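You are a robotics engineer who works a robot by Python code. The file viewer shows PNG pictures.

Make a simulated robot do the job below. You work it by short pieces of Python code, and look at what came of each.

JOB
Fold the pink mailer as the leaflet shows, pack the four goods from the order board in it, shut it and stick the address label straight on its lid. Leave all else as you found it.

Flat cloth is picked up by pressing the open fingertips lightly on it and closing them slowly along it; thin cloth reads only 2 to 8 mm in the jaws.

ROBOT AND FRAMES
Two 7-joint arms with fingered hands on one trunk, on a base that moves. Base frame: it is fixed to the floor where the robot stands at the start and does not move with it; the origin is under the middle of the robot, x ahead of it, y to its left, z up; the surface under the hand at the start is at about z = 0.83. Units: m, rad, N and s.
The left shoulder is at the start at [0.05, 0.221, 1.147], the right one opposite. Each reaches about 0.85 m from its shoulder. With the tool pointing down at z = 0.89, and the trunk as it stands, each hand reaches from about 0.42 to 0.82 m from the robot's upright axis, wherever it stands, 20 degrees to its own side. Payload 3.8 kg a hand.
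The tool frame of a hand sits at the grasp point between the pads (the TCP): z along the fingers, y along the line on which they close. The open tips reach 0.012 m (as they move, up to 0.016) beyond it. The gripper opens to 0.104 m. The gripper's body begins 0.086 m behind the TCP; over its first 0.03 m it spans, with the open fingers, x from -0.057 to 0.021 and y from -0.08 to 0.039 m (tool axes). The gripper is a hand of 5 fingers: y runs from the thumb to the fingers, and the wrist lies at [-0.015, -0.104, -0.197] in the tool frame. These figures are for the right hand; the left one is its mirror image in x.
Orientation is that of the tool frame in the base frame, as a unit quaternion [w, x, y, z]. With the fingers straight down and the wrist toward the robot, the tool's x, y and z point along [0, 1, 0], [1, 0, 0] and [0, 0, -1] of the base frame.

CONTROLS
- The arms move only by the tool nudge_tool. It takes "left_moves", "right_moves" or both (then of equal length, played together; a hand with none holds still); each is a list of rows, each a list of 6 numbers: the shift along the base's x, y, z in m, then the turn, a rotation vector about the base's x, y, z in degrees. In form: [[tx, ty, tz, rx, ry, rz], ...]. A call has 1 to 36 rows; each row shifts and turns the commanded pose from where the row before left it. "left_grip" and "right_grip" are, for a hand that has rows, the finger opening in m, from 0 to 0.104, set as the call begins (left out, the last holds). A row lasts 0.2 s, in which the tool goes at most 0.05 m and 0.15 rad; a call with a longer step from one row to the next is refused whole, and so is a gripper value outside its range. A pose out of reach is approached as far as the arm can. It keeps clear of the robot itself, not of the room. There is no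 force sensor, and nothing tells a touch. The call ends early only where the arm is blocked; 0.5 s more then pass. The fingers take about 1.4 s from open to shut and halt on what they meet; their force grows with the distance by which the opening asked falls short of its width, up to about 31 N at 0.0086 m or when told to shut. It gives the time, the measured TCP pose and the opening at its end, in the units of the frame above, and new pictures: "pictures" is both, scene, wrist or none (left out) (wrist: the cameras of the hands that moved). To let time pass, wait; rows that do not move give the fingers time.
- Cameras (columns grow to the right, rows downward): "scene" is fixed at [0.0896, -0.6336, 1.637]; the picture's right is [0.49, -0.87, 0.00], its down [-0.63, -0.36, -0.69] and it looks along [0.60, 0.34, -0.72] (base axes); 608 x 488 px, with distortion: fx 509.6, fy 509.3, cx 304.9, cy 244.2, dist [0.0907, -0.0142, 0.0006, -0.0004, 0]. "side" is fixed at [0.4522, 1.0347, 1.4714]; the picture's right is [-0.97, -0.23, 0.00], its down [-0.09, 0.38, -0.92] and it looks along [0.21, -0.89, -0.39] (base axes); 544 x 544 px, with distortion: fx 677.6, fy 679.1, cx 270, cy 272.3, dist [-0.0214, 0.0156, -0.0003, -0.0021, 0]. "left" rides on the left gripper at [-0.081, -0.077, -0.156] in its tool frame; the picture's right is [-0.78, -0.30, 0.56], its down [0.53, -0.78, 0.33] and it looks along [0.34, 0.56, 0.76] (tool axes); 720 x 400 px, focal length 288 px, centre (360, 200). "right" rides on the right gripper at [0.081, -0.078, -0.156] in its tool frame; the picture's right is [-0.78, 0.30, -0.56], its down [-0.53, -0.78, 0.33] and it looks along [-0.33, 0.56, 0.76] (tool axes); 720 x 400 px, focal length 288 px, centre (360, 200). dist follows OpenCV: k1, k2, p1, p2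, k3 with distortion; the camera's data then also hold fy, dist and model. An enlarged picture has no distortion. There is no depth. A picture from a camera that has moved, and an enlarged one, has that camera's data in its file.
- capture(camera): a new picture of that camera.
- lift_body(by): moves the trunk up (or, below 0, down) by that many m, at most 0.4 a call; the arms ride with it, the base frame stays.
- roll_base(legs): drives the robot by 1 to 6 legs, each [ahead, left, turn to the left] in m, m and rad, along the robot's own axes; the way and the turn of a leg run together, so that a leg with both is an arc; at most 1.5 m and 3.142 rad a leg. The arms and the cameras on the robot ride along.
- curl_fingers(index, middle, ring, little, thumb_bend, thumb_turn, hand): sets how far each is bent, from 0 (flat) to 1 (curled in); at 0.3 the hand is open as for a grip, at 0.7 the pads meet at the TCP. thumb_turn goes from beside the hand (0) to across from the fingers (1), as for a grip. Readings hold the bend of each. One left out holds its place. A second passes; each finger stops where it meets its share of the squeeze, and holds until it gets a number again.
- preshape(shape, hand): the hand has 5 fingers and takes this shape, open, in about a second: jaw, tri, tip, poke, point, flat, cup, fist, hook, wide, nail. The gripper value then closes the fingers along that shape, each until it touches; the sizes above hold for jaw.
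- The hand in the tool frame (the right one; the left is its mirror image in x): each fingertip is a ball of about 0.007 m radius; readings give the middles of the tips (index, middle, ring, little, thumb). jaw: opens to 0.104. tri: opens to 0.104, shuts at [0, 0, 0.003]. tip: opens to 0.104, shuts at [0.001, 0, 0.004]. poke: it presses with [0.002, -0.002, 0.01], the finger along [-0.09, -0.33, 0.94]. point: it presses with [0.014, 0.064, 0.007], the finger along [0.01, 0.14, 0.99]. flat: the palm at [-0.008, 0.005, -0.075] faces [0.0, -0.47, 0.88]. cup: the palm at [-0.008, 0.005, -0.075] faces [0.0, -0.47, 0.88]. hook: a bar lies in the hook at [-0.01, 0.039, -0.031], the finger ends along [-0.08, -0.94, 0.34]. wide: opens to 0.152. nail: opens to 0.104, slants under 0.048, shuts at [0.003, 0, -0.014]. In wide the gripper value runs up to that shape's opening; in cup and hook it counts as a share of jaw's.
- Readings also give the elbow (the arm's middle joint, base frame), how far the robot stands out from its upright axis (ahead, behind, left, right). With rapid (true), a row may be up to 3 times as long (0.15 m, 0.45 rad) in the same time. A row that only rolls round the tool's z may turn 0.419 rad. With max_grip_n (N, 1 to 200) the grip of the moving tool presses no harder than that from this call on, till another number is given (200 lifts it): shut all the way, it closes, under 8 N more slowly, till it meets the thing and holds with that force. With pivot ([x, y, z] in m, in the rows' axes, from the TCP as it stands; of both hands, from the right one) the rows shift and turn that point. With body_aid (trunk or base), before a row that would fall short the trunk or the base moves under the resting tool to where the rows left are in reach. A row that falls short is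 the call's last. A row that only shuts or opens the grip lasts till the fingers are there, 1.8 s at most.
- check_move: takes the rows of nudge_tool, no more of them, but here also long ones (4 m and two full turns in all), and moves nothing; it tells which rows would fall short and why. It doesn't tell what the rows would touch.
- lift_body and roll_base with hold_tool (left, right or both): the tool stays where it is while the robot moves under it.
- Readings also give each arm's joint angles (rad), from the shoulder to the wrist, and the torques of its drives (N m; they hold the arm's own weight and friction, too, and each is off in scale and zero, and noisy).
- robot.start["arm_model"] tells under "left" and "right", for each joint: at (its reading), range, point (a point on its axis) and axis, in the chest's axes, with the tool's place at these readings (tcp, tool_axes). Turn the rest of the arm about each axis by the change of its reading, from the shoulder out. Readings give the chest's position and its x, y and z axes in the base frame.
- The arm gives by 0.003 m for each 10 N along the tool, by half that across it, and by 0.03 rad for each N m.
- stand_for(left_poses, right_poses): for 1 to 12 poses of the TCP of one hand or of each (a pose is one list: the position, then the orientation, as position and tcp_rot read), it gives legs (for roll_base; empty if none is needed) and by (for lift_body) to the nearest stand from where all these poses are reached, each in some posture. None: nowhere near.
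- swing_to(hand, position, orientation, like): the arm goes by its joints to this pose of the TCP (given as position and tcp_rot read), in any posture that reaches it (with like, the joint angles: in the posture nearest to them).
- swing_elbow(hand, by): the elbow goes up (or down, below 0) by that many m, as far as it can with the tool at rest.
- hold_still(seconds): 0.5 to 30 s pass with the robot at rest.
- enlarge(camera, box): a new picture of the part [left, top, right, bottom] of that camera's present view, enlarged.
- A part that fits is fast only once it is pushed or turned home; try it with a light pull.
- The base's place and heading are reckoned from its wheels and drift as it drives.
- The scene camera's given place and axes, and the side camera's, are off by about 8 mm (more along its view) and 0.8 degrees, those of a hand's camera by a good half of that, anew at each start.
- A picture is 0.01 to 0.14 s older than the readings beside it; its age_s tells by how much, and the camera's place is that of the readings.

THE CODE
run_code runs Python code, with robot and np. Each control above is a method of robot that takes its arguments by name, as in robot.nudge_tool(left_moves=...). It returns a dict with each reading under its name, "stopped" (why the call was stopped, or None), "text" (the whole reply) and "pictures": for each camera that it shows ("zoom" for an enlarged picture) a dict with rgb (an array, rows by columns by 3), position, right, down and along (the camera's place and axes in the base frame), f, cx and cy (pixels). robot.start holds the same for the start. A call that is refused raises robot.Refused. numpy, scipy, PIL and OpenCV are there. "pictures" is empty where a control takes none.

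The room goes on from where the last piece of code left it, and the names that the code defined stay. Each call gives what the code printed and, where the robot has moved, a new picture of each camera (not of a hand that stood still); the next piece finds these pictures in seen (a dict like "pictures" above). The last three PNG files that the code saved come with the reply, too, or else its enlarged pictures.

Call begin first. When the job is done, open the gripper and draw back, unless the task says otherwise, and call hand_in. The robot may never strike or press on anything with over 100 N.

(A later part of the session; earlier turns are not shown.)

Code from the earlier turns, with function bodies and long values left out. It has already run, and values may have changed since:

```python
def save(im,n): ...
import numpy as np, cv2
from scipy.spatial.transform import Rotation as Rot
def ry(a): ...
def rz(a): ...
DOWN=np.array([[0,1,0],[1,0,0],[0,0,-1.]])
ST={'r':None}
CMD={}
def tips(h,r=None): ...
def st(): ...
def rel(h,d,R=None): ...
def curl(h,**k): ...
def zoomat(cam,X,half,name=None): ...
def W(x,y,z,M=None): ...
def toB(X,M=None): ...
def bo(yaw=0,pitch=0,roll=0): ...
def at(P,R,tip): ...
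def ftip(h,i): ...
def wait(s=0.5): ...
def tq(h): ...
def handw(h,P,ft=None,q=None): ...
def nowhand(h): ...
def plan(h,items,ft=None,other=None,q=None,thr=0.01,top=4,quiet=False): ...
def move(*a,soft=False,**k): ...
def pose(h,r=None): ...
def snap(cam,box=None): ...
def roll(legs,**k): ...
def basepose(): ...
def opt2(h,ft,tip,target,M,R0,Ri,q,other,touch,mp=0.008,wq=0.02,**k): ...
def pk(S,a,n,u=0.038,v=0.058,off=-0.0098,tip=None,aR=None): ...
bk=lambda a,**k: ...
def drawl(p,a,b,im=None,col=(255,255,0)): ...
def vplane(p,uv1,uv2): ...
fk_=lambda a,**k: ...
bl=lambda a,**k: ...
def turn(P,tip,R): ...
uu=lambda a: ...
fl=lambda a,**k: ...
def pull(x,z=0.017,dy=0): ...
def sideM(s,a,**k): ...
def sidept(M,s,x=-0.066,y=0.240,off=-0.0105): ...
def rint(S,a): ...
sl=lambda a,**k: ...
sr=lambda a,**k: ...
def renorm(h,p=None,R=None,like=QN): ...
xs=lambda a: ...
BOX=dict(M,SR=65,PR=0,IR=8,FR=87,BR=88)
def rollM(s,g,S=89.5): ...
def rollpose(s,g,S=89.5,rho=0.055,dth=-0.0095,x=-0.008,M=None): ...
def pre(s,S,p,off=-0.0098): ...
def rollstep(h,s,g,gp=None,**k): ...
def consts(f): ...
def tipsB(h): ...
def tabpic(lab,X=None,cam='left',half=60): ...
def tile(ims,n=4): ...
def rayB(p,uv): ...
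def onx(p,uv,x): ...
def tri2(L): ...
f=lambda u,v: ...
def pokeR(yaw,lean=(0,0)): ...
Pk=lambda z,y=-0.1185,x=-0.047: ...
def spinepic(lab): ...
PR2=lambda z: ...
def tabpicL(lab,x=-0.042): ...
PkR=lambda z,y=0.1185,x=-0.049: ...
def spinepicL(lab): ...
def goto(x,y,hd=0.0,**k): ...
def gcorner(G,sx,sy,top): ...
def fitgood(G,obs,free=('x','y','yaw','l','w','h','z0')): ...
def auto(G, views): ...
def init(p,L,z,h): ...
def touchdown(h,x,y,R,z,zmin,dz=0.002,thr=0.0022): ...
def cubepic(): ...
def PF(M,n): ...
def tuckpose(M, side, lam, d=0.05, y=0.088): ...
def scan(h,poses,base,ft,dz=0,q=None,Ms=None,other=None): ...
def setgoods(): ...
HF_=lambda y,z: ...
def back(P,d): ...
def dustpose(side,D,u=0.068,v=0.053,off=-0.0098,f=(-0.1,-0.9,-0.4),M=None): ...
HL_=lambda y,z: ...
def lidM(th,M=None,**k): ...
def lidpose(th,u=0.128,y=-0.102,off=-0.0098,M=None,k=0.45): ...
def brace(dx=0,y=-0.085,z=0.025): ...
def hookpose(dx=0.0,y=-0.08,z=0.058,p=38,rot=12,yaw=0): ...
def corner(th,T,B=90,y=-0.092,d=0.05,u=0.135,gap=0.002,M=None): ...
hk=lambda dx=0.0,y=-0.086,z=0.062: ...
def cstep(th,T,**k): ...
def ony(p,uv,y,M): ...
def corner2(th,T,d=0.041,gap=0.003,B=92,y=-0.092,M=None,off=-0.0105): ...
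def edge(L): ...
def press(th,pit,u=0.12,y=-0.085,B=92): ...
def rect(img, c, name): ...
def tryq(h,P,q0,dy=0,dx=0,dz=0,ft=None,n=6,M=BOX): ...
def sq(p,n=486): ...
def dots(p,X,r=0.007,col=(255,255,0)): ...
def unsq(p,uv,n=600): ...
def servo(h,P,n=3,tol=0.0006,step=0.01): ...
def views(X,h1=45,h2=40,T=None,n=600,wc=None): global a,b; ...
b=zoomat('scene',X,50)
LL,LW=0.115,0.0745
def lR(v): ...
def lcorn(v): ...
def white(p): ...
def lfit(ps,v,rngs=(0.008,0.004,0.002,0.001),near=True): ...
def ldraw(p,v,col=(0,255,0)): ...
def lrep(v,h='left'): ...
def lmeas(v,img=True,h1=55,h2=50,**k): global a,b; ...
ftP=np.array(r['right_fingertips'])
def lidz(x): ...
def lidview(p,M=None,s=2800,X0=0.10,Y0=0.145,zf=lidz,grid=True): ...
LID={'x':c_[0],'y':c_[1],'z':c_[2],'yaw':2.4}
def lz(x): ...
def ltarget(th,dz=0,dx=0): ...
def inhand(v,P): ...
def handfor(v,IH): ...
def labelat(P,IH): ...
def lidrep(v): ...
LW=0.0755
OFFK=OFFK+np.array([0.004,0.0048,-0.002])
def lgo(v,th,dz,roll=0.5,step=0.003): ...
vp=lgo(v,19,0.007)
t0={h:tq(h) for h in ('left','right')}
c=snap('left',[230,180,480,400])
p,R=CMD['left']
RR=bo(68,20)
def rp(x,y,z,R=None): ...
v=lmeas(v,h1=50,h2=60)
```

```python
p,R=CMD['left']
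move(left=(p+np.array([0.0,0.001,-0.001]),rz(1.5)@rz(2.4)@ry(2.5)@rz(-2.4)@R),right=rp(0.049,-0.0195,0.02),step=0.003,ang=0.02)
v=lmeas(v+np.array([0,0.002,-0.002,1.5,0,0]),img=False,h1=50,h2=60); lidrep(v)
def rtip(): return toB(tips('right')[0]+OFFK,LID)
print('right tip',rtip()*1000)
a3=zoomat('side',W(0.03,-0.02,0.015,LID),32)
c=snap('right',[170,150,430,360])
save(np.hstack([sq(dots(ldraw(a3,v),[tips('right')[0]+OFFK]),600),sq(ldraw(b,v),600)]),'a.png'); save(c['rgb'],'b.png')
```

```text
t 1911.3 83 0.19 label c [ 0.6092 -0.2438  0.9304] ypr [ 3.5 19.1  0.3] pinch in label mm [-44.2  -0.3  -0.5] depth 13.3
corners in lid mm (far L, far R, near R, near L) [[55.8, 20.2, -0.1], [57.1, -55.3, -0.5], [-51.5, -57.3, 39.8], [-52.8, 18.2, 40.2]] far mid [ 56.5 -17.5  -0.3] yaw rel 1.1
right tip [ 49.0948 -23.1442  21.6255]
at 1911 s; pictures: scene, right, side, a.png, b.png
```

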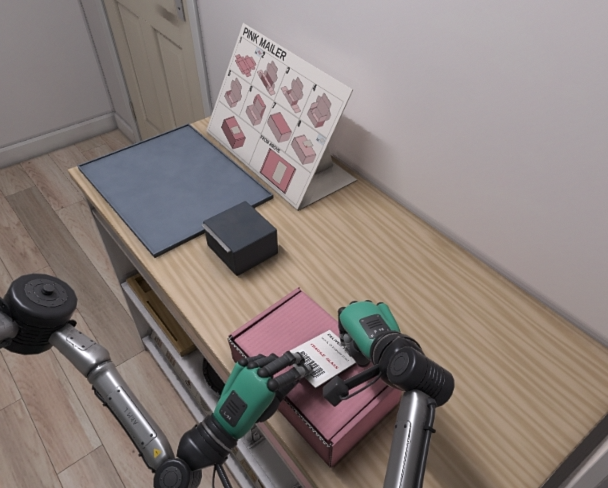

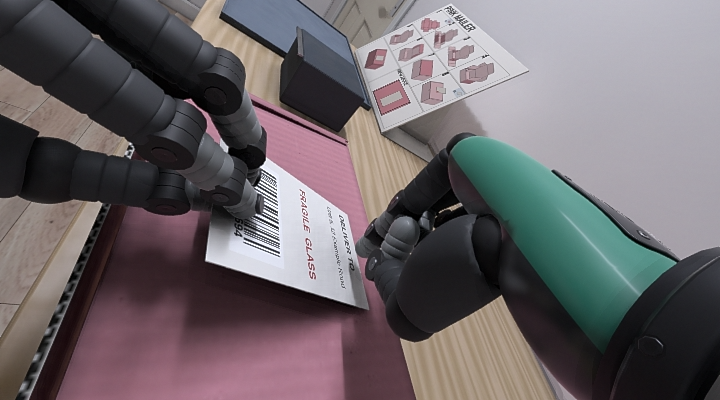

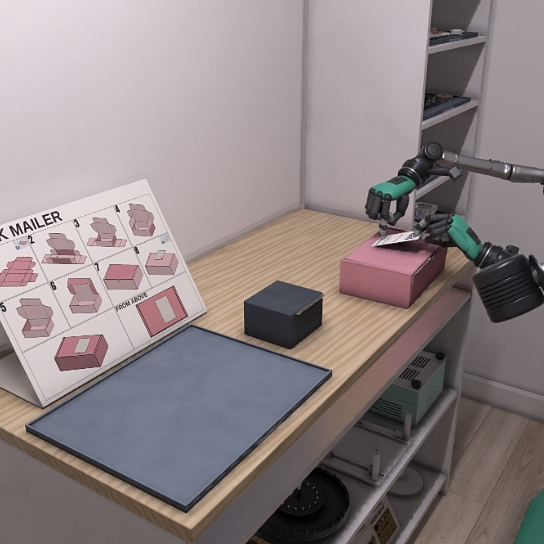

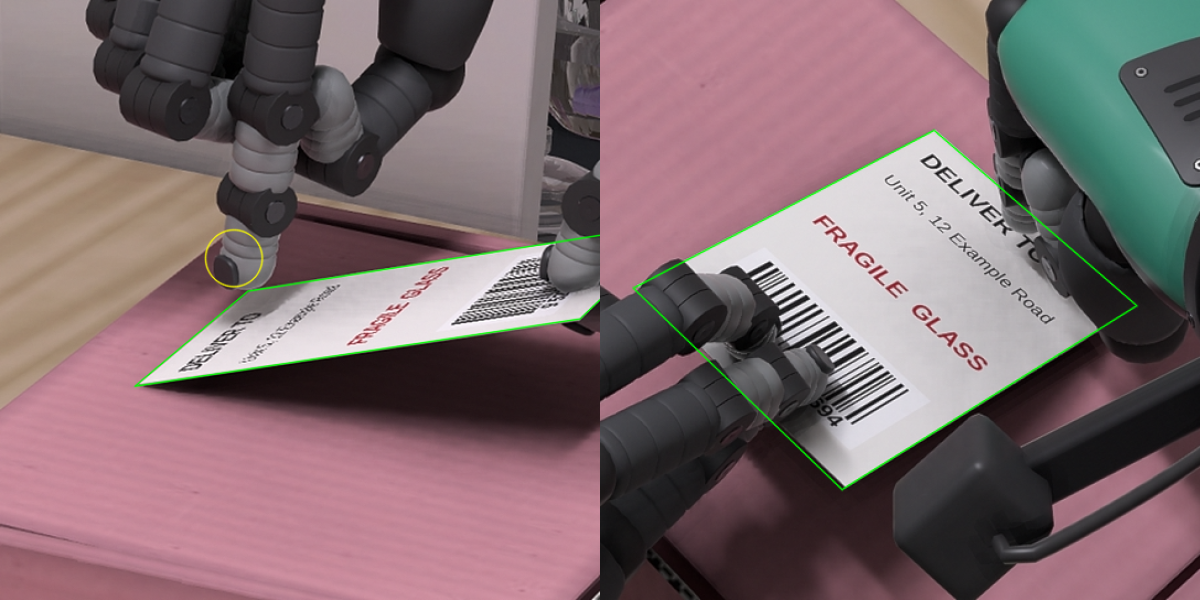

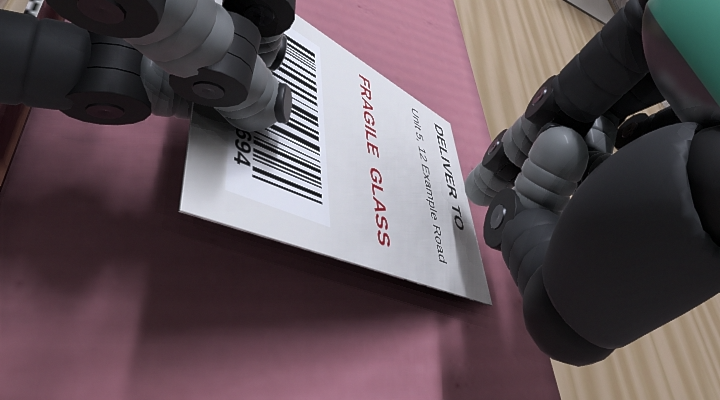

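```python
OFFR=OFFK+np.array([-0.0025,0,-0.0007])
def rtip(): return toB(tips('right')[0]+OFFR,LID)*1000
move(right=rel('right',[0.0022,0.003,-0.006]),step=0.002)
v=lmeas(v,img=False,h1=50,h2=60,rngs=(0.006,0.002,0.001)); lidrep(v); print(rtip(),(pose('right')[0]-CMD['right'][0])*1000)
t0={h:tq(h) for h in ('left','right')}
fm=toB(lcorn(v)[:2].mean(0),LID)
if abs(fm[1]+0.0195)<0.003:
    for i in range(4):
        move(right=rel('right',[0,0,-0.0015]),step=0.0015)
        print(i,rtip().round(1),((pose('right')[0]-CMD['right'][0])*1000).round(1),ftip('right',0),(tq('right')-t0['right']).round(2))
v=lmeas(v,img=False,h1=50,h2=60,rngs=(0.006,0.002,0.001)); lidrep(v)
def look():
    a3=zoomat('side',W(0.0,-0.02,0.015,LID),42)
    c=snap('right',[130,130,430,380])
    save(np.hstack([sq(a3,600),sq(ldraw(b,v),600)]),'a.png'); save(c['rgb'],'b.png')
look()
```

```text
t 1912.6 78 0.15 label c [ 0.6094 -0.2435  0.9304] ypr [ 3.5 19.1  0.3] pinch in label mm [-44.4  -0.3  -0.5] depth 13.1
corners in lid mm (far L, far R, near R, near L) [[56.0, 20.5, -0.1], [57.3, -55.0, -0.5], [-51.3, -57.0, 39.7], [-52.6, 18.5, 40.2]] far mid [ 56.7 -17.3  -0.3] yaw rel 1.1
[ 49.5009 -19.6092  13.5255] [ 1.4266  0.7155 -0.5307]
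0 [ 48.1 -19.6  13.4] [0.1 0.6 0.9] [0.0016 0.0013 0.003 ] [-0.1   0.18 -0.16  0.56 -0.11  0.04  0.03]
1 [ 49.6 -19.   12. ] [1.5 1.3 1. ] [0.0016 0.0013 0.003 ] [-0.17  0.4  -0.11  0.18 -0.02  0.03  0.01]
2 [ 48.9 -19.6  11.1] [0.8 0.7 1.6] [0.0016 0.0013 0.003 ] [ 0.11  0.42 -0.63 -0.3  -0.11 -0.25 -0.02]
3 [ 49.  -19.4  10.8] [0.9 0.9 2.8] [0.0016 0.0013 0.003 ] [-2.12  0.42 -1.52 -0.79 -0.27 -0.24 -0.05]
t 1914.6 79 0.17 label c [ 0.6095 -0.2436  0.9303] ypr [ 3.7 19.2  0.3] pinch in label mm [-44.5   0.   -0.5] depth 13.0
corners in lid mm (far L, far R, near R, near L) [[56.0, 20.6, -0.3], [57.6, -54.8, -0.7], [-51.0, -57.3, 39.8], [-52.6, 18.2, 40.1]] far mid [ 56.8 -17.1  -0.5] yaw rel 1.3
at 1915 s; pictures: scene, right, side, a.png, b.png
```

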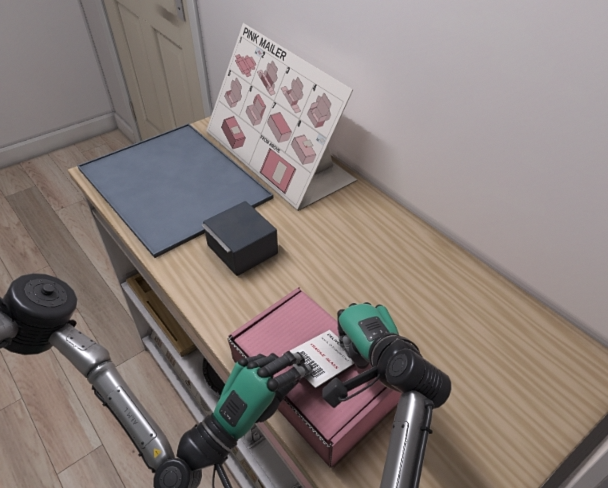

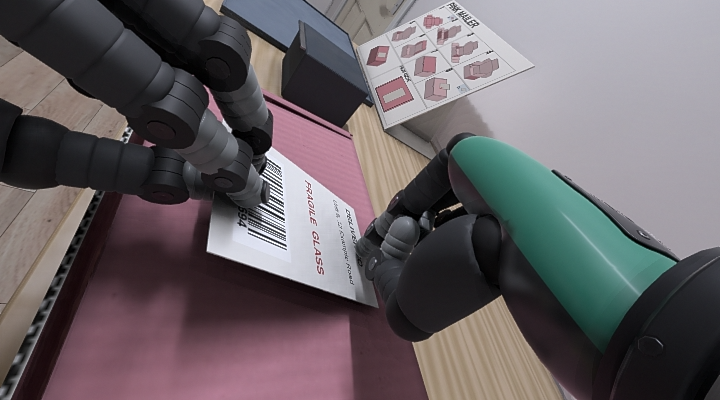

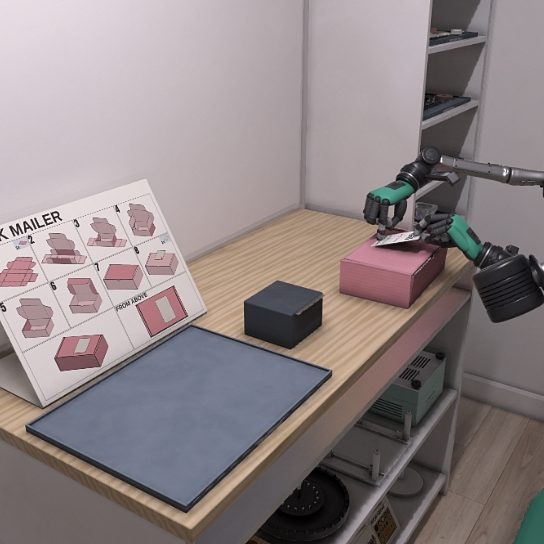

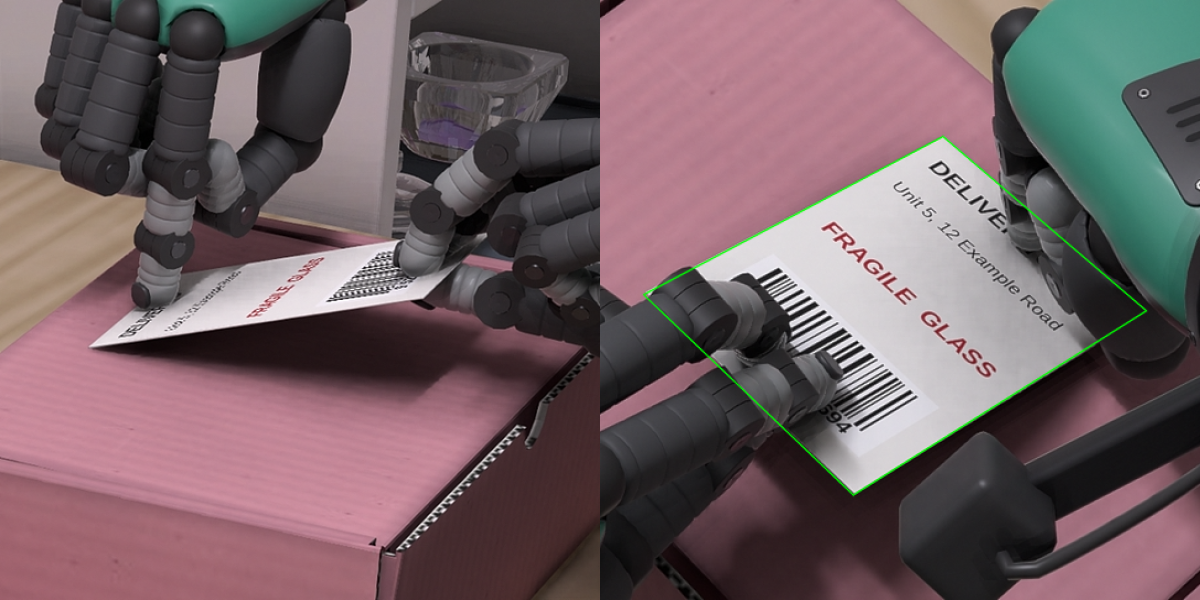

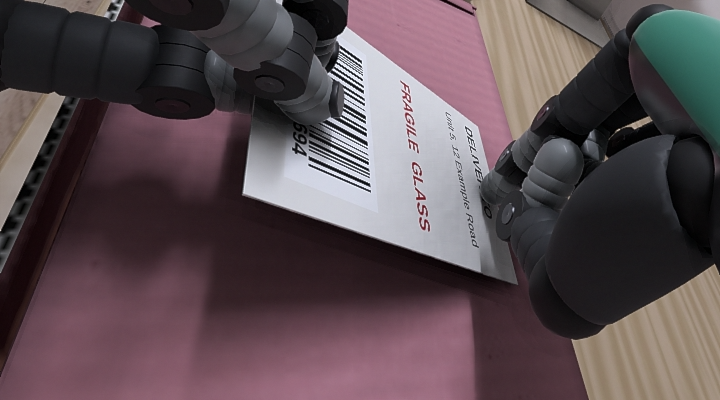

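```python
def mm(img=False):
    global v
    v=lmeas(v,img=img,h1=50,h2=60,rngs=(0.005,0.002,0.001)); lidrep(v); print('  rtip',rtip().round(1),'err',((pose('right')[0]-CMD['right'][0])*1000).round(1),'Lerr',((pose('left')[0]-CMD['left'][0])*1000).round(1),(tq('right')-t0['right']).round(2))
move(right=rel('right',[0,-0.002,0]),step=0.001); mm()
if v[3]-LID['yaw']>0.6:
    move(right=rel('right',[0,-0.0012,0]),step=0.001); mm()
look()
```

```text
t 1915.3 79 0.17 label c [ 0.6095 -0.2437  0.9303] ypr [ 3.6 19.2  0.2] pinch in label mm [-44.6  -0.   -0.5] depth 12.9
corners in lid mm (far L, far R, near R, near L) [[56.0, 20.5, -0.4], [57.4, -55.0, -0.7], [-51.1, -57.2, 39.8], [-52.6, 18.2, 40.1]] far mid [ 56.7 -17.3  -0.5] yaw rel 1.2
  rtip [ 49.1 -19.6  11.1] err [1.3 2.2 3.2] Lerr [-0.4 -1.8 -1.6] [-2.27  1.4  -1.85 -0.84 -0.42 -0.5  -0.08]
t 1915.8 78 0.16 label c [ 0.609  -0.2439  0.9304] ypr [ 3.3 19.2  0.3] pinch in label mm [-44.1  -0.   -0.5] depth 13.4
corners in lid mm (far L, far R, near R, near L) [[55.7, 20.0, -0.2], [56.8, -55.5, -0.6], [-51.8, -57.2, 39.9], [-52.9, 18.3, 40.3]] far mid [ 56.2 -17.7  -0.4] yaw rel 0.9
  rtip [ 47.9 -24.    9. ] err [0.6 0.2 1.7] Lerr [-0.4 -1.8 -1.6] [-1.08  0.84 -1.59 -0.7  -0.37 -0.61 -0.02]
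at 1916 s; pictures: scene, side, a.png, b.png
```

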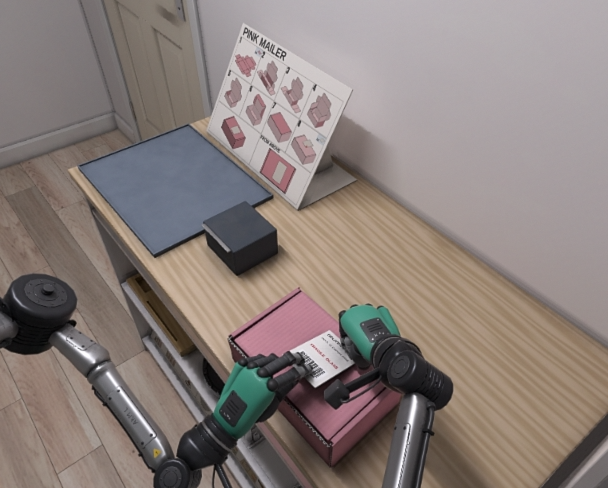

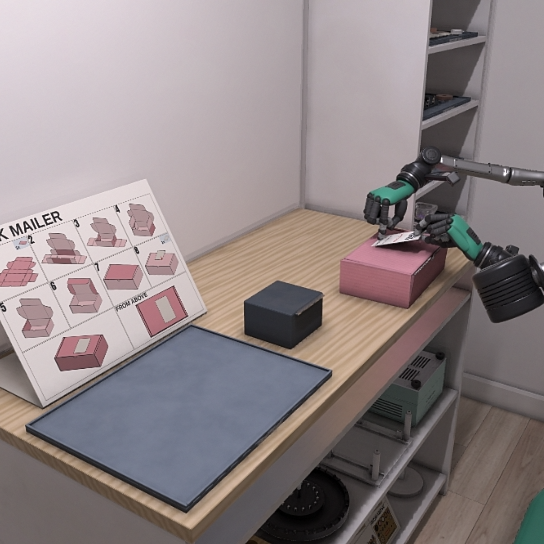

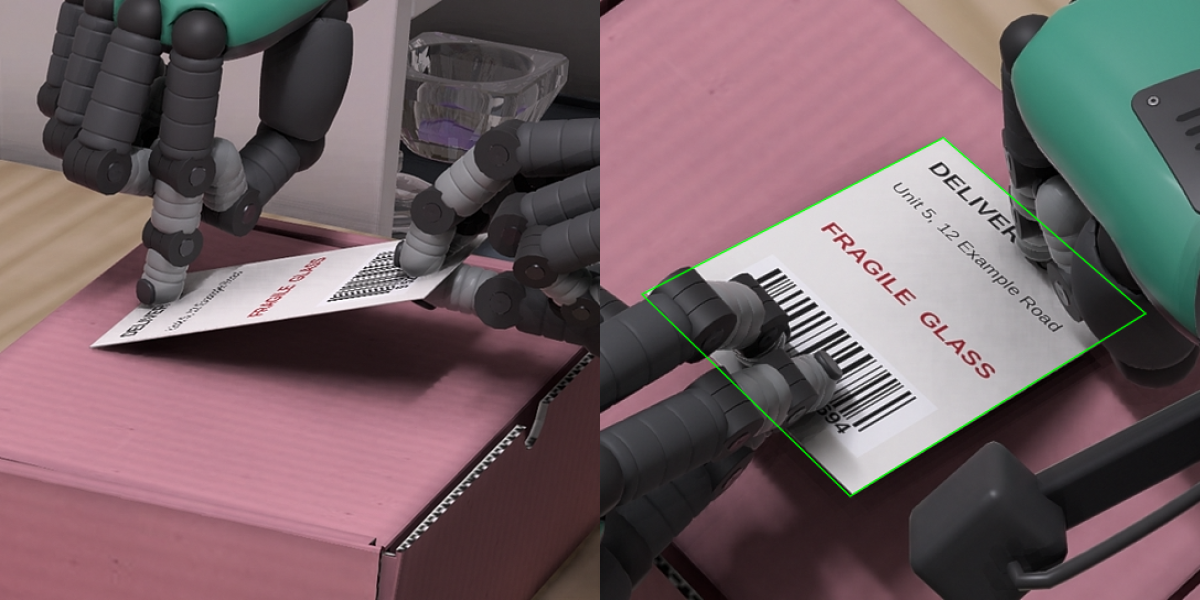

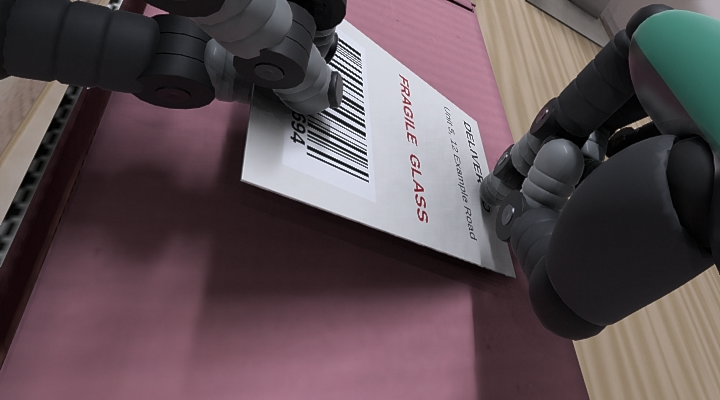

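```python
move(left=rel('left',[0,0.0012,0]),right=rel('right',[0.0005,0.001,-0.0008]),step=0.001); mm()
print(ST['r']['left_fingertips'],ST['r']['left_bend'])
```

```text
t 1916.4 81 0.17 label c [ 0.6088 -0.2432  0.9307] ypr [ 2.5 19.7  0.3] pinch in label mm [-45.1  -0.7   0.5] depth 12.4
corners in lid mm (far L, far R, near R, near L) [[55.9, 20.0, -0.3], [56.0, -55.5, -0.6], [-52.3, -55.7, 40.7], [-52.4, 19.8, 41.0]] far mid [ 56.  -17.8  -0.5] yaw rel 0.1
  rtip [ 47.4 -24.9   8.7] err [ 0.1 -0.8  2.5] Lerr [-1.1 -2.4  0.4] [-1.23  0.98 -1.71 -0.78 -0.35 -0.57 -0.06]
[[-0.0075, 0.0051, 0.004], [0.0091, 0.0064, 0.0024], [0.025, -0.0051, -0.0651], [0.0364, -0.0064, -0.0713], [0.0011, -0.0066, 0.003]] [0.7, 0.71, 1.0, 1.0, 0.7, 1.0]
at 1916 s; pictures: scene, side, 1795_zoom.png, 1797_zoom.png
```

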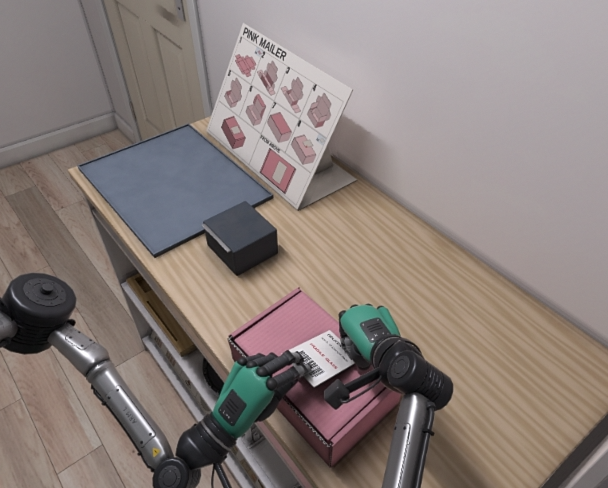

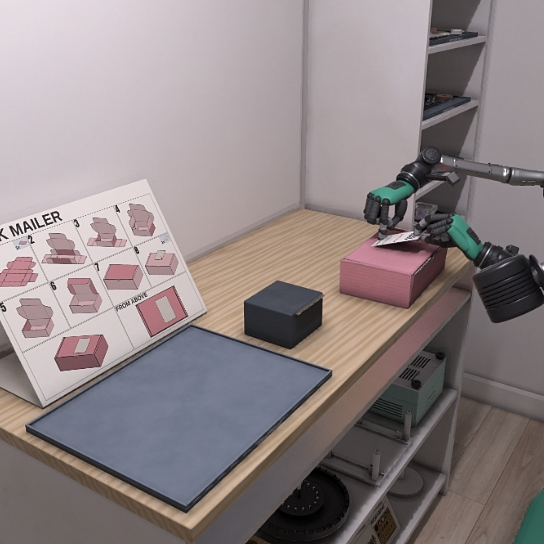

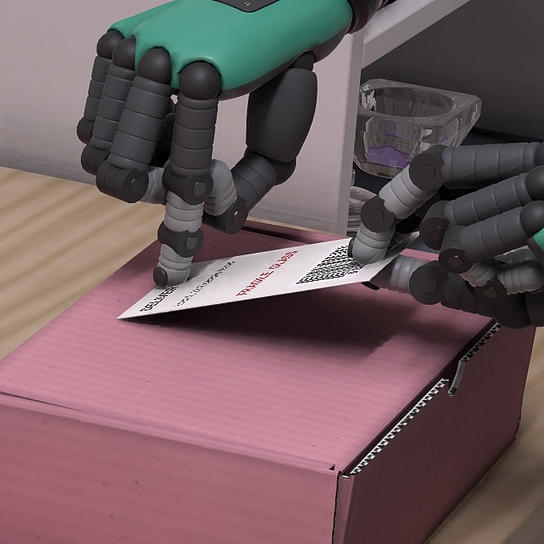

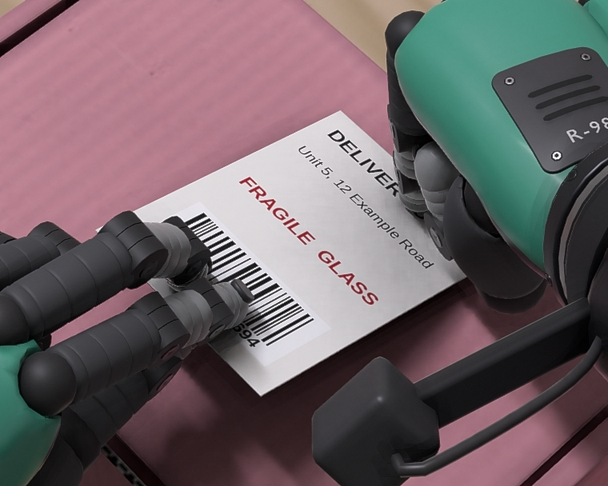

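```python
r=curl('left',index=0.58,middle=0.58); print(r['left_fingertips'],r['left_bend'])
mm(); look()
def lth(): return toB(tips('left')[4]+OFFK,LID)*1000
print('thumb',lth())
```

```text
[[-0.0081, 0.0124, 0.0039], [0.0079, 0.0124, 0.0037], [0.025, -0.0051, -0.0651], [0.0359, -0.006, -0.0712], [0.0011, -0.0066, 0.003]] [0.66, 0.66, 1.0, 1.0, 0.7, 1.0]
t 1917.7 81 0.16 label c [ 0.6091 -0.2433  0.9316] ypr [ 2.7 20.5  0.3] pinch in label mm [-45.   -0.4  -1. ] depth 12.5
corners in lid mm (far L, far R, near R, near L) [[55.8, 20.1, -0.3], [56.1, -55.4, -0.6], [-51.6, -56.0, 42.3], [-51.9, 19.5, 42.7]] far mid [ 55.9 -17.7  -0.4] yaw rel 0.3
  rtip [ 47.7 -25.    8.8] err [ 0.4 -0.8  2.6] Lerr [-1.  -2.4  0.4] [-1.74  1.18 -1.73 -0.23 -0.3  -0.45  0.  ]
thumb [-43.2864 -17.4802  29.9332]
at 1918 s; pictures: scene, left, side, a.png, b.png
```

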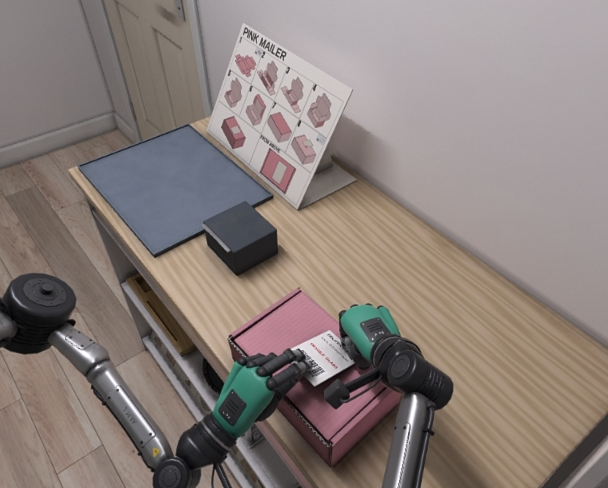

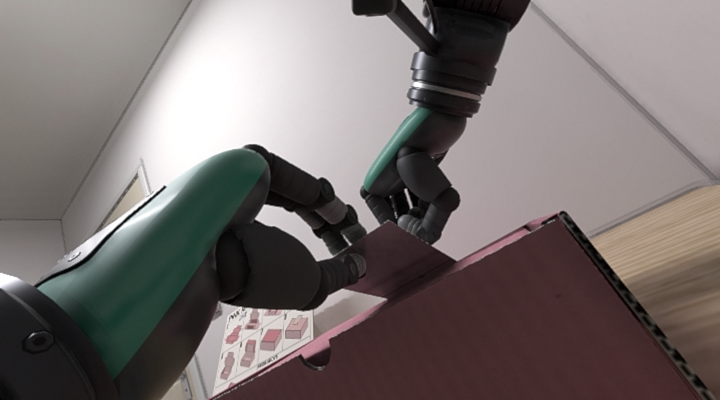

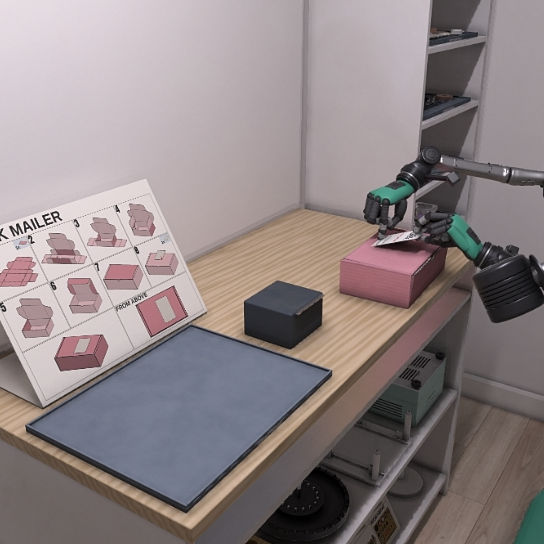

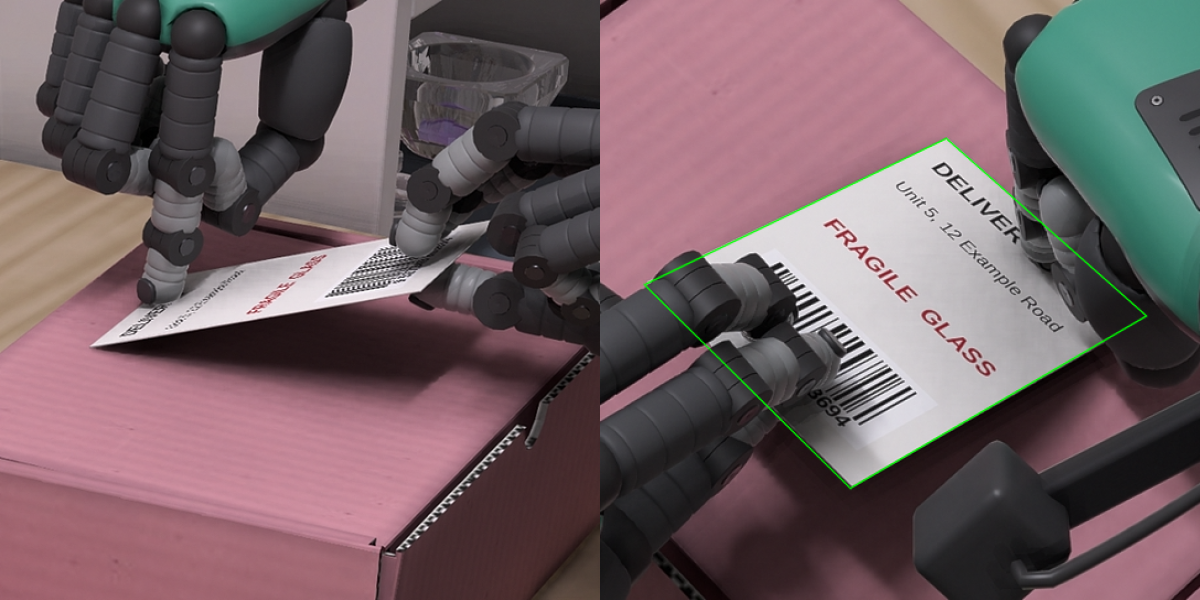

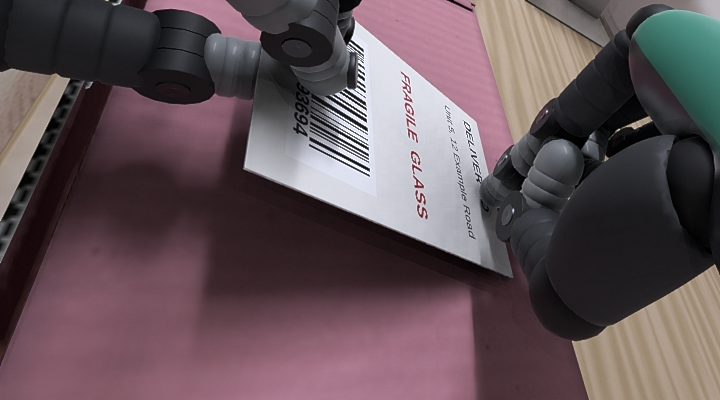

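```python
r=curl('left',index=0.55,middle=0.55); wait(1.0); r=ST['r']; print(r['left_fingertips'],r['left_bend'])
ftL=np.array(r['left_fingertips']); TT=ftL[4].copy()
p,R=pose('left'); print(Rot.from_matrix(R@DOWN.T).as_euler('ZXY',degrees=True))
R_start=CMD['left'][1]; th0=toB(p+R@TT+OFFK,LID); print(th0)
def thumbP(x,z,dp):
    R=rz(2.4)@ry(dp)@rz(-2.4)@R_start
    return at(W(x,th0[1],z,LID)-OFFK,R,TT)
seq=[(-0.044,0.027,8),(-0.045,0.022,16),(-0.046,0.017,24),(-0.047,0.013,32),(-0.048,0.0105,38),(-0.07,0.0115,38)]
def lidclear(H):
    C=np.array([toB(c+OFFK,LID) for c in H[0]]); d=C[:,2]-lz(C[:,0])-H[1]; m=(C[:,0]>-0.095); k=np.where(m,d,9).argmin(); return H[2][k],round(d[k]*1000,1),round(C[k,0]*1000)
print('now',lidclear(handw('left',pose('left'),ftL)))
out=plan('left',[(str(s),thumbP(*s),None) for s in seq],ftL,nowhand('right'),thr=0.05)
for (q,H),s in zip(out,seq): print(s,lidclear(H),[ (toB(t+OFFK,LID)*1000).round(0) for t in (thumbP(*s)[0]+ftL[:2]@thumbP(*s)[1].T)])
```

```text
[[-0.0056, 0.0264, 0.0049], [0.0107, 0.0262, 0.0041], [0.025, -0.0051, -0.0651], [0.0359, -0.006, -0.0712], [0.0011, -0.0066, 0.003]] [0.55, 0.55, 1.0, 1.0, 0.74, 1.0]
[  3.7567   0.9221 -73.0855]
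[-0.0432 -0.0175  0.0298]
now ('thumb1', np.float64(11.3), -62)
(-0.044, 0.027, 8) e0 j6:0.40 elb [0.29 0.07 1.01] other/index2:48
(-0.045, 0.022, 16) e0 j6:0.43 elb [0.29 0.07 1.01] other/index2:45
(-0.046, 0.017, 24) e0 j6:0.45 elb [0.3  0.08 1.01] other/index2:42
(-0.047, 0.013, 32) e0 j6:0.46 elb [0.3  0.08 1.02] other/index2:40 other/middle2:50
(-0.048, 0.0105, 38) e0 j6:0.47 elb [0.3  0.08 1.02] other/index2:40 other/middle2:48
(-0.07, 0.0115, 38) e0 j4:0.40 elb [0.3  0.08 1.02] 
(-0.044, 0.027, 8) ('thumb1', np.float64(11.4), -64) [array([-28., -24.,  56.]), array([-29.,  -8.,  56.])]
(-0.045, 0.022, 16) ('thumb1', np.float64(9.3), -66) [array([-25., -24.,  48.]), array([-26.,  -8.,  49.])]
(-0.046, 0.017, 24) ('thumb1', np.float64(7.4), -68) [array([-23., -24.,  40.]), array([-24.,  -8.,  41.])]
(-0.047, 0.013, 32) ('thumb2', np.float64(6.1), -47) [array([-21., -24.,  33.]), array([-22.,  -8.,  34.])]
(-0.048, 0.0105, 38) ('thumb2', np.float64(3.7), -48) [array([-20., -24.,  28.]), array([-21.,  -8.,  29.])]
(-0.07, 0.0115, 38) ('thumb2', np.float64(5.2), -70) [array([-42., -24.,  29.]), array([-43.,  -8.,  30.])]
at 1920 s; pictures: scene, left, side
```

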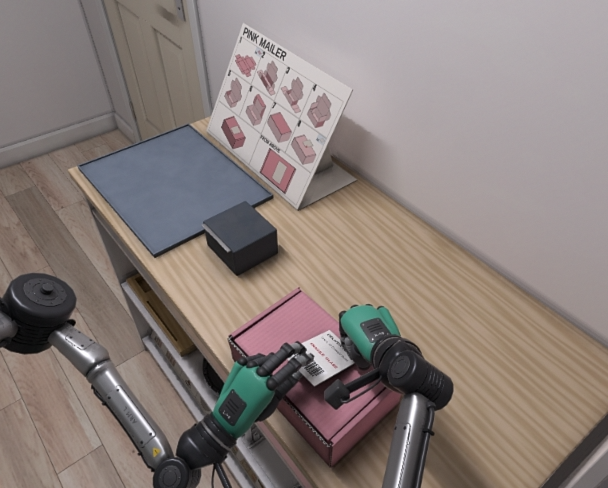

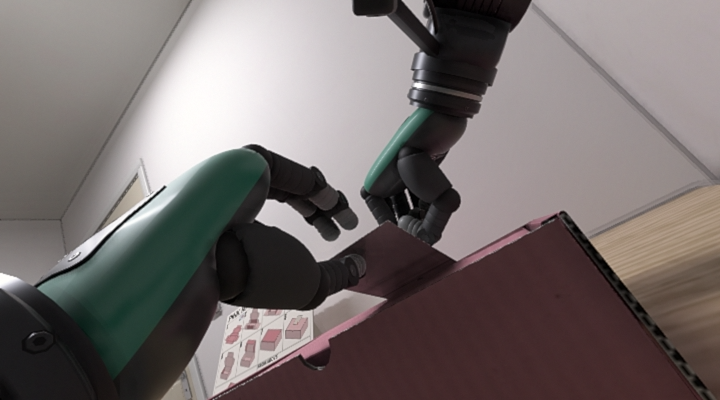

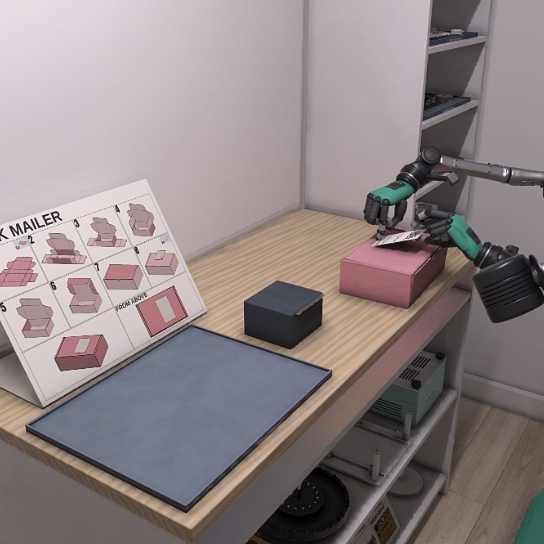

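```python
def stepdown(s,dr):
    move(left=thumbP(*s),right=rel('right',[0,0,-dr]),step=0.002,ang=0.03)
for s,dr,dv in zip(seq[:3],(0.0003,0.0005,0.0005),(1.5,2.8,2.8)):
    stepdown(s,dr); v[4]-=dv; v[2]-=0.001*dv; mm(); print('  thumb',lth().round(1))
look()
```

```text
t 1921.4 71 0.17 label c [ 0.6081 -0.2431  0.93  ] ypr [ 2.6 18.8  0.3] pinch in label mm [-43.3  -3.3  -1.9] depth 14.2
corners in lid mm (far L, far R, near R, near L) [[55.4, 20.2, -0.2], [55.6, -55.3, -0.5], [-53.3, -55.7, 39.2], [-53.4, 19.8, 39.6]] far mid [ 55.5 -17.5  -0.4] yaw rel 0.2
  rtip [ 51.3 -21.    6.8] err [ 2.2 -0.3  0.8] Lerr [-0.1 -2.6 -0.8] [-0.6   0.26 -1.18 -0.1  -0.09 -0.44 -0.01]
  thumb [-44.2 -20.1  26.2]
t 1922.7 69 0.16 label c [ 0.6074 -0.243   0.9279] ypr [ 2.4 16.6  0.3] pinch in label mm [-42.2  -3.4  -2. ] depth 15.3
corners in lid mm (far L, far R, near R, near L) [[55.5, 20.1, -0.2], [55.4, -55.4, -0.5], [-54.8, -55.5, 34.9], [-54.7, 20.0, 35.3]] far mid [ 55.5 -17.7  -0.3] yaw rel 0.0
  rtip [ 51.2 -20.5   6.4] err [2.  0.1 0.9] Lerr [-0.1 -2.4  0.5] [-1.72  0.68 -2.2   0.1  -0.21 -0.6   0.02]
  thumb [-45.1 -20.   22.4]
t 1924.2 66 0.16 label c [ 0.6065 -0.243   0.925 ] ypr [ 2.5 13.5  0.2] pinch in label mm [-41.   -4.9  -2.1] depth 16.5
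corners in lid mm (far L, far R, near R, near L) [[55.4, 20.2, -0.1], [55.4, -55.3, -0.4], [-56.4, -55.5, 29.2], [-56.4, 20.0, 29.5]] far mid [ 55.4 -17.6  -0.3] yaw rel 0.1
  rtip [ 48.9 -20.8   6.1] err [-0.2 -0.2  1.1] Lerr [ 0.3 -3.9  0.8] [-1.68  0.55 -1.51 -0.25 -0.16 -0.44 -0.03]
  thumb [-45.9 -21.5  17.8]
at 1924 s; pictures: scene, left, side, a.png, b.png
```

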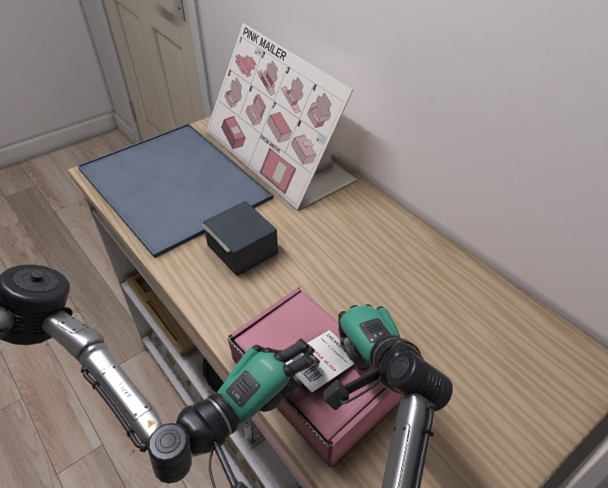

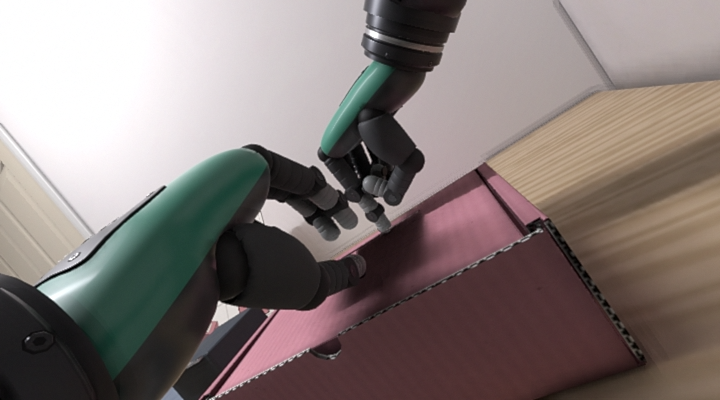

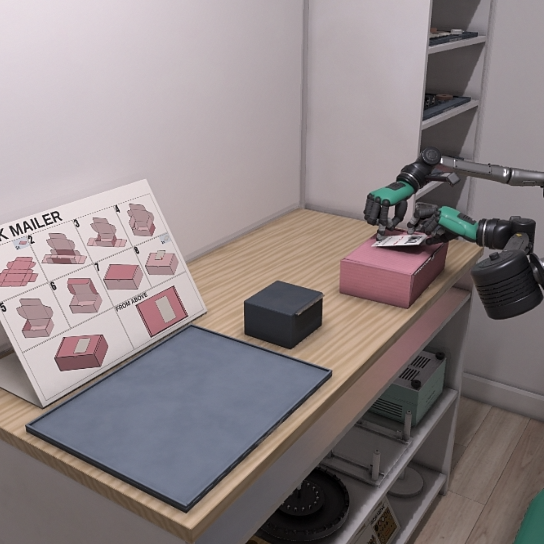

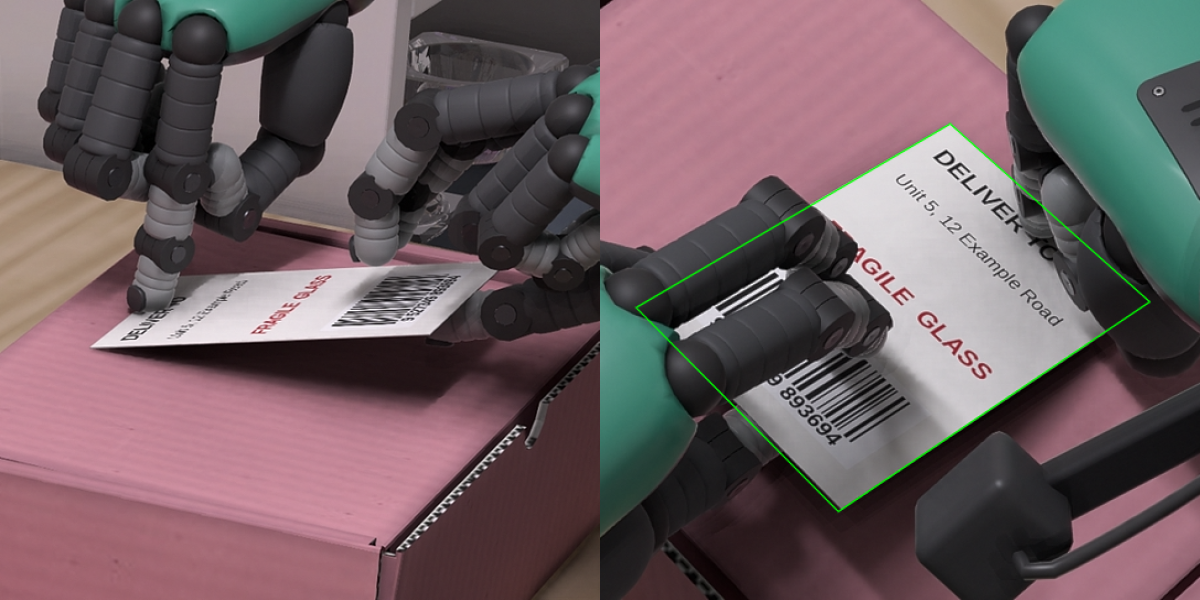

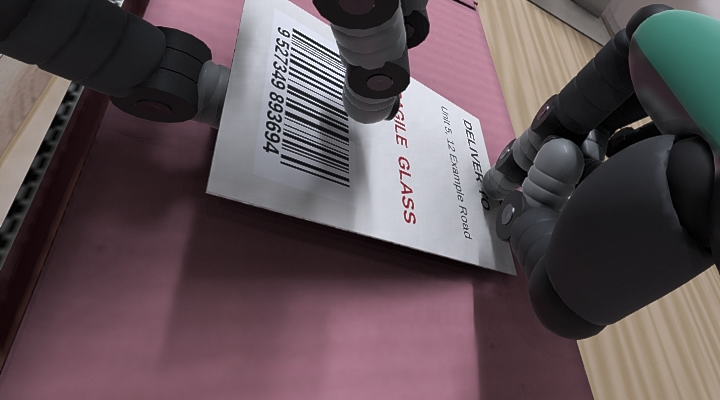

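```python
for s,dr,dv in zip(seq[3:5],(0.0005,0.0004),(2.3,1.5)):
    stepdown(s,dr); v[4]-=dv; v[2]-=0.001*dv; mm(); print('  thumb',lth().round(1))
for x,dr,dv in [(-0.054,0.0002,0),(-0.059,0.0002,0),(-0.063,0.0003,0.7)]:
    move(left=thumbP(x,0.0102,38),right=rel('right',[0,0,-dr]),step=0.001); v[4]-=dv; v[2]-=0.001*dv; mm(); print('  thumb',lth().round(1))
look()
```

```text
t 1925.6 67 0.17 label c [ 0.6063 -0.2431  0.9237] ypr [ 2.5 12.1  0.3] pinch in label mm [-41.8  -2.8  -4.6] depth 15.7
corners in lid mm (far L, far R, near R, near L) [[55.5, 20.1, -0.1], [55.5, -55.4, -0.4], [-56.9, -55.5, 26.5], [-57.0, 20.0, 26.8]] far mid [ 55.5 -17.6  -0.3] yaw rel 0.1
  rtip [ 49.4 -20.5   6.6] err [1.1 0.7 1.5] Lerr [-1.2 -1.9  0.9] [-1.91  0.61 -2.04 -0.14 -0.34 -0.46  0.  ]
  thumb [-48.2 -19.4  13.9]
t 1926.8 62 0.17 label c [ 0.6059 -0.2431  0.923 ] ypr [ 2.2 11.6  0.2] pinch in label mm [-41.3  -3.9  -8.3] depth 16.2
corners in lid mm (far L, far R, near R, near L) [[55.4, 19.9, -0.2], [55.1, -55.6, -0.4], [-57.5, -55.2, 25.3], [-57.3, 20.3, 25.5]] far mid [ 55.3 -17.8  -0.3] yaw rel -0.2
  rtip [ 50.4 -20.2   8.5] err [1.  0.5 3.7] Lerr [-1.1 -2.8 -0.7] [-1.84  0.85 -2.05 -0.23 -0.3  -0.54  0.  ]
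  thumb [-49.2 -20.4   9.8]
t 1928.6 68 0.18 label c [ 0.6058 -0.2431  0.9214] ypr [2.5 9.9 0.2] pinch in label mm [-48.7  -3.5  -5.9] depth 8.8
corners in lid mm (far L, far R, near R, near L) [[55.3, 20.2, -0.2], [55.5, -55.3, -0.4], [-57.8, -55.6, 22.1], [-57.9, 19.9, 22.4]] far mid [ 55.4 -17.5  -0.3] yaw rel 0.1
  rtip [ 50.2 -20.5   8.3] err [0.8 0.1 3.7] Lerr [-2.1 -2.7  0.4] [-1.52  0.35 -1.92 -0.49 -0.29 -0.4  -0.03]
  thumb [-56.2 -20.1  10.6]
t 1929.9 67 0.18 label c [ 0.6055 -0.2431  0.9201] ypr [2.5 8.6 0.2] pinch in label mm [-51.   -2.4  -4. ] depth 6.5
corners in lid mm (far L, far R, near R, near L) [[55.3, 20.2, -0.2], [55.4, -55.3, -0.5], [-58.3, -55.6, 19.5], [-58.4, 19.9, 19.8]] far mid [ 55.3 -17.6  -0.3] yaw rel 0.1
  rtip [ 50.3 -20.2   8.2] err [0.9 0.4 3.8] Lerr [ 0.5 -1.5  0.1] [-1.73  0.68 -1.85 -0.31 -0.35 -0.53 -0.01]
  thumb [-58.5 -19.1  10.3]
t 1931.1 67 0.2 label c [ 0.6052 -0.2431  0.9176] ypr [2.5 6.1 0.3] pinch in label mm [-56.9  -3.    0.5] depth 0.6
corners in lid mm (far L, far R, near R, near L) [[55.4, 20.2, -0.2], [55.4, -55.3, -0.6], [-58.9, -55.4, 14.4], [-59.0, 20.1, 14.8]] far mid [ 55.4 -17.6  -0.4] yaw rel 0.1
  rtip [ 50.  -19.8   7. ] err [0.5 0.8 2.9] Lerr [-1.2 -2.   0.5] [-2.42  0.49 -2.52 -0.73 -0.41 -0.57 -0.01]
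  thumb [-64.3 -19.5  10.7]
at 1931 s; pictures: scene, left, side, a.png, b.png
```

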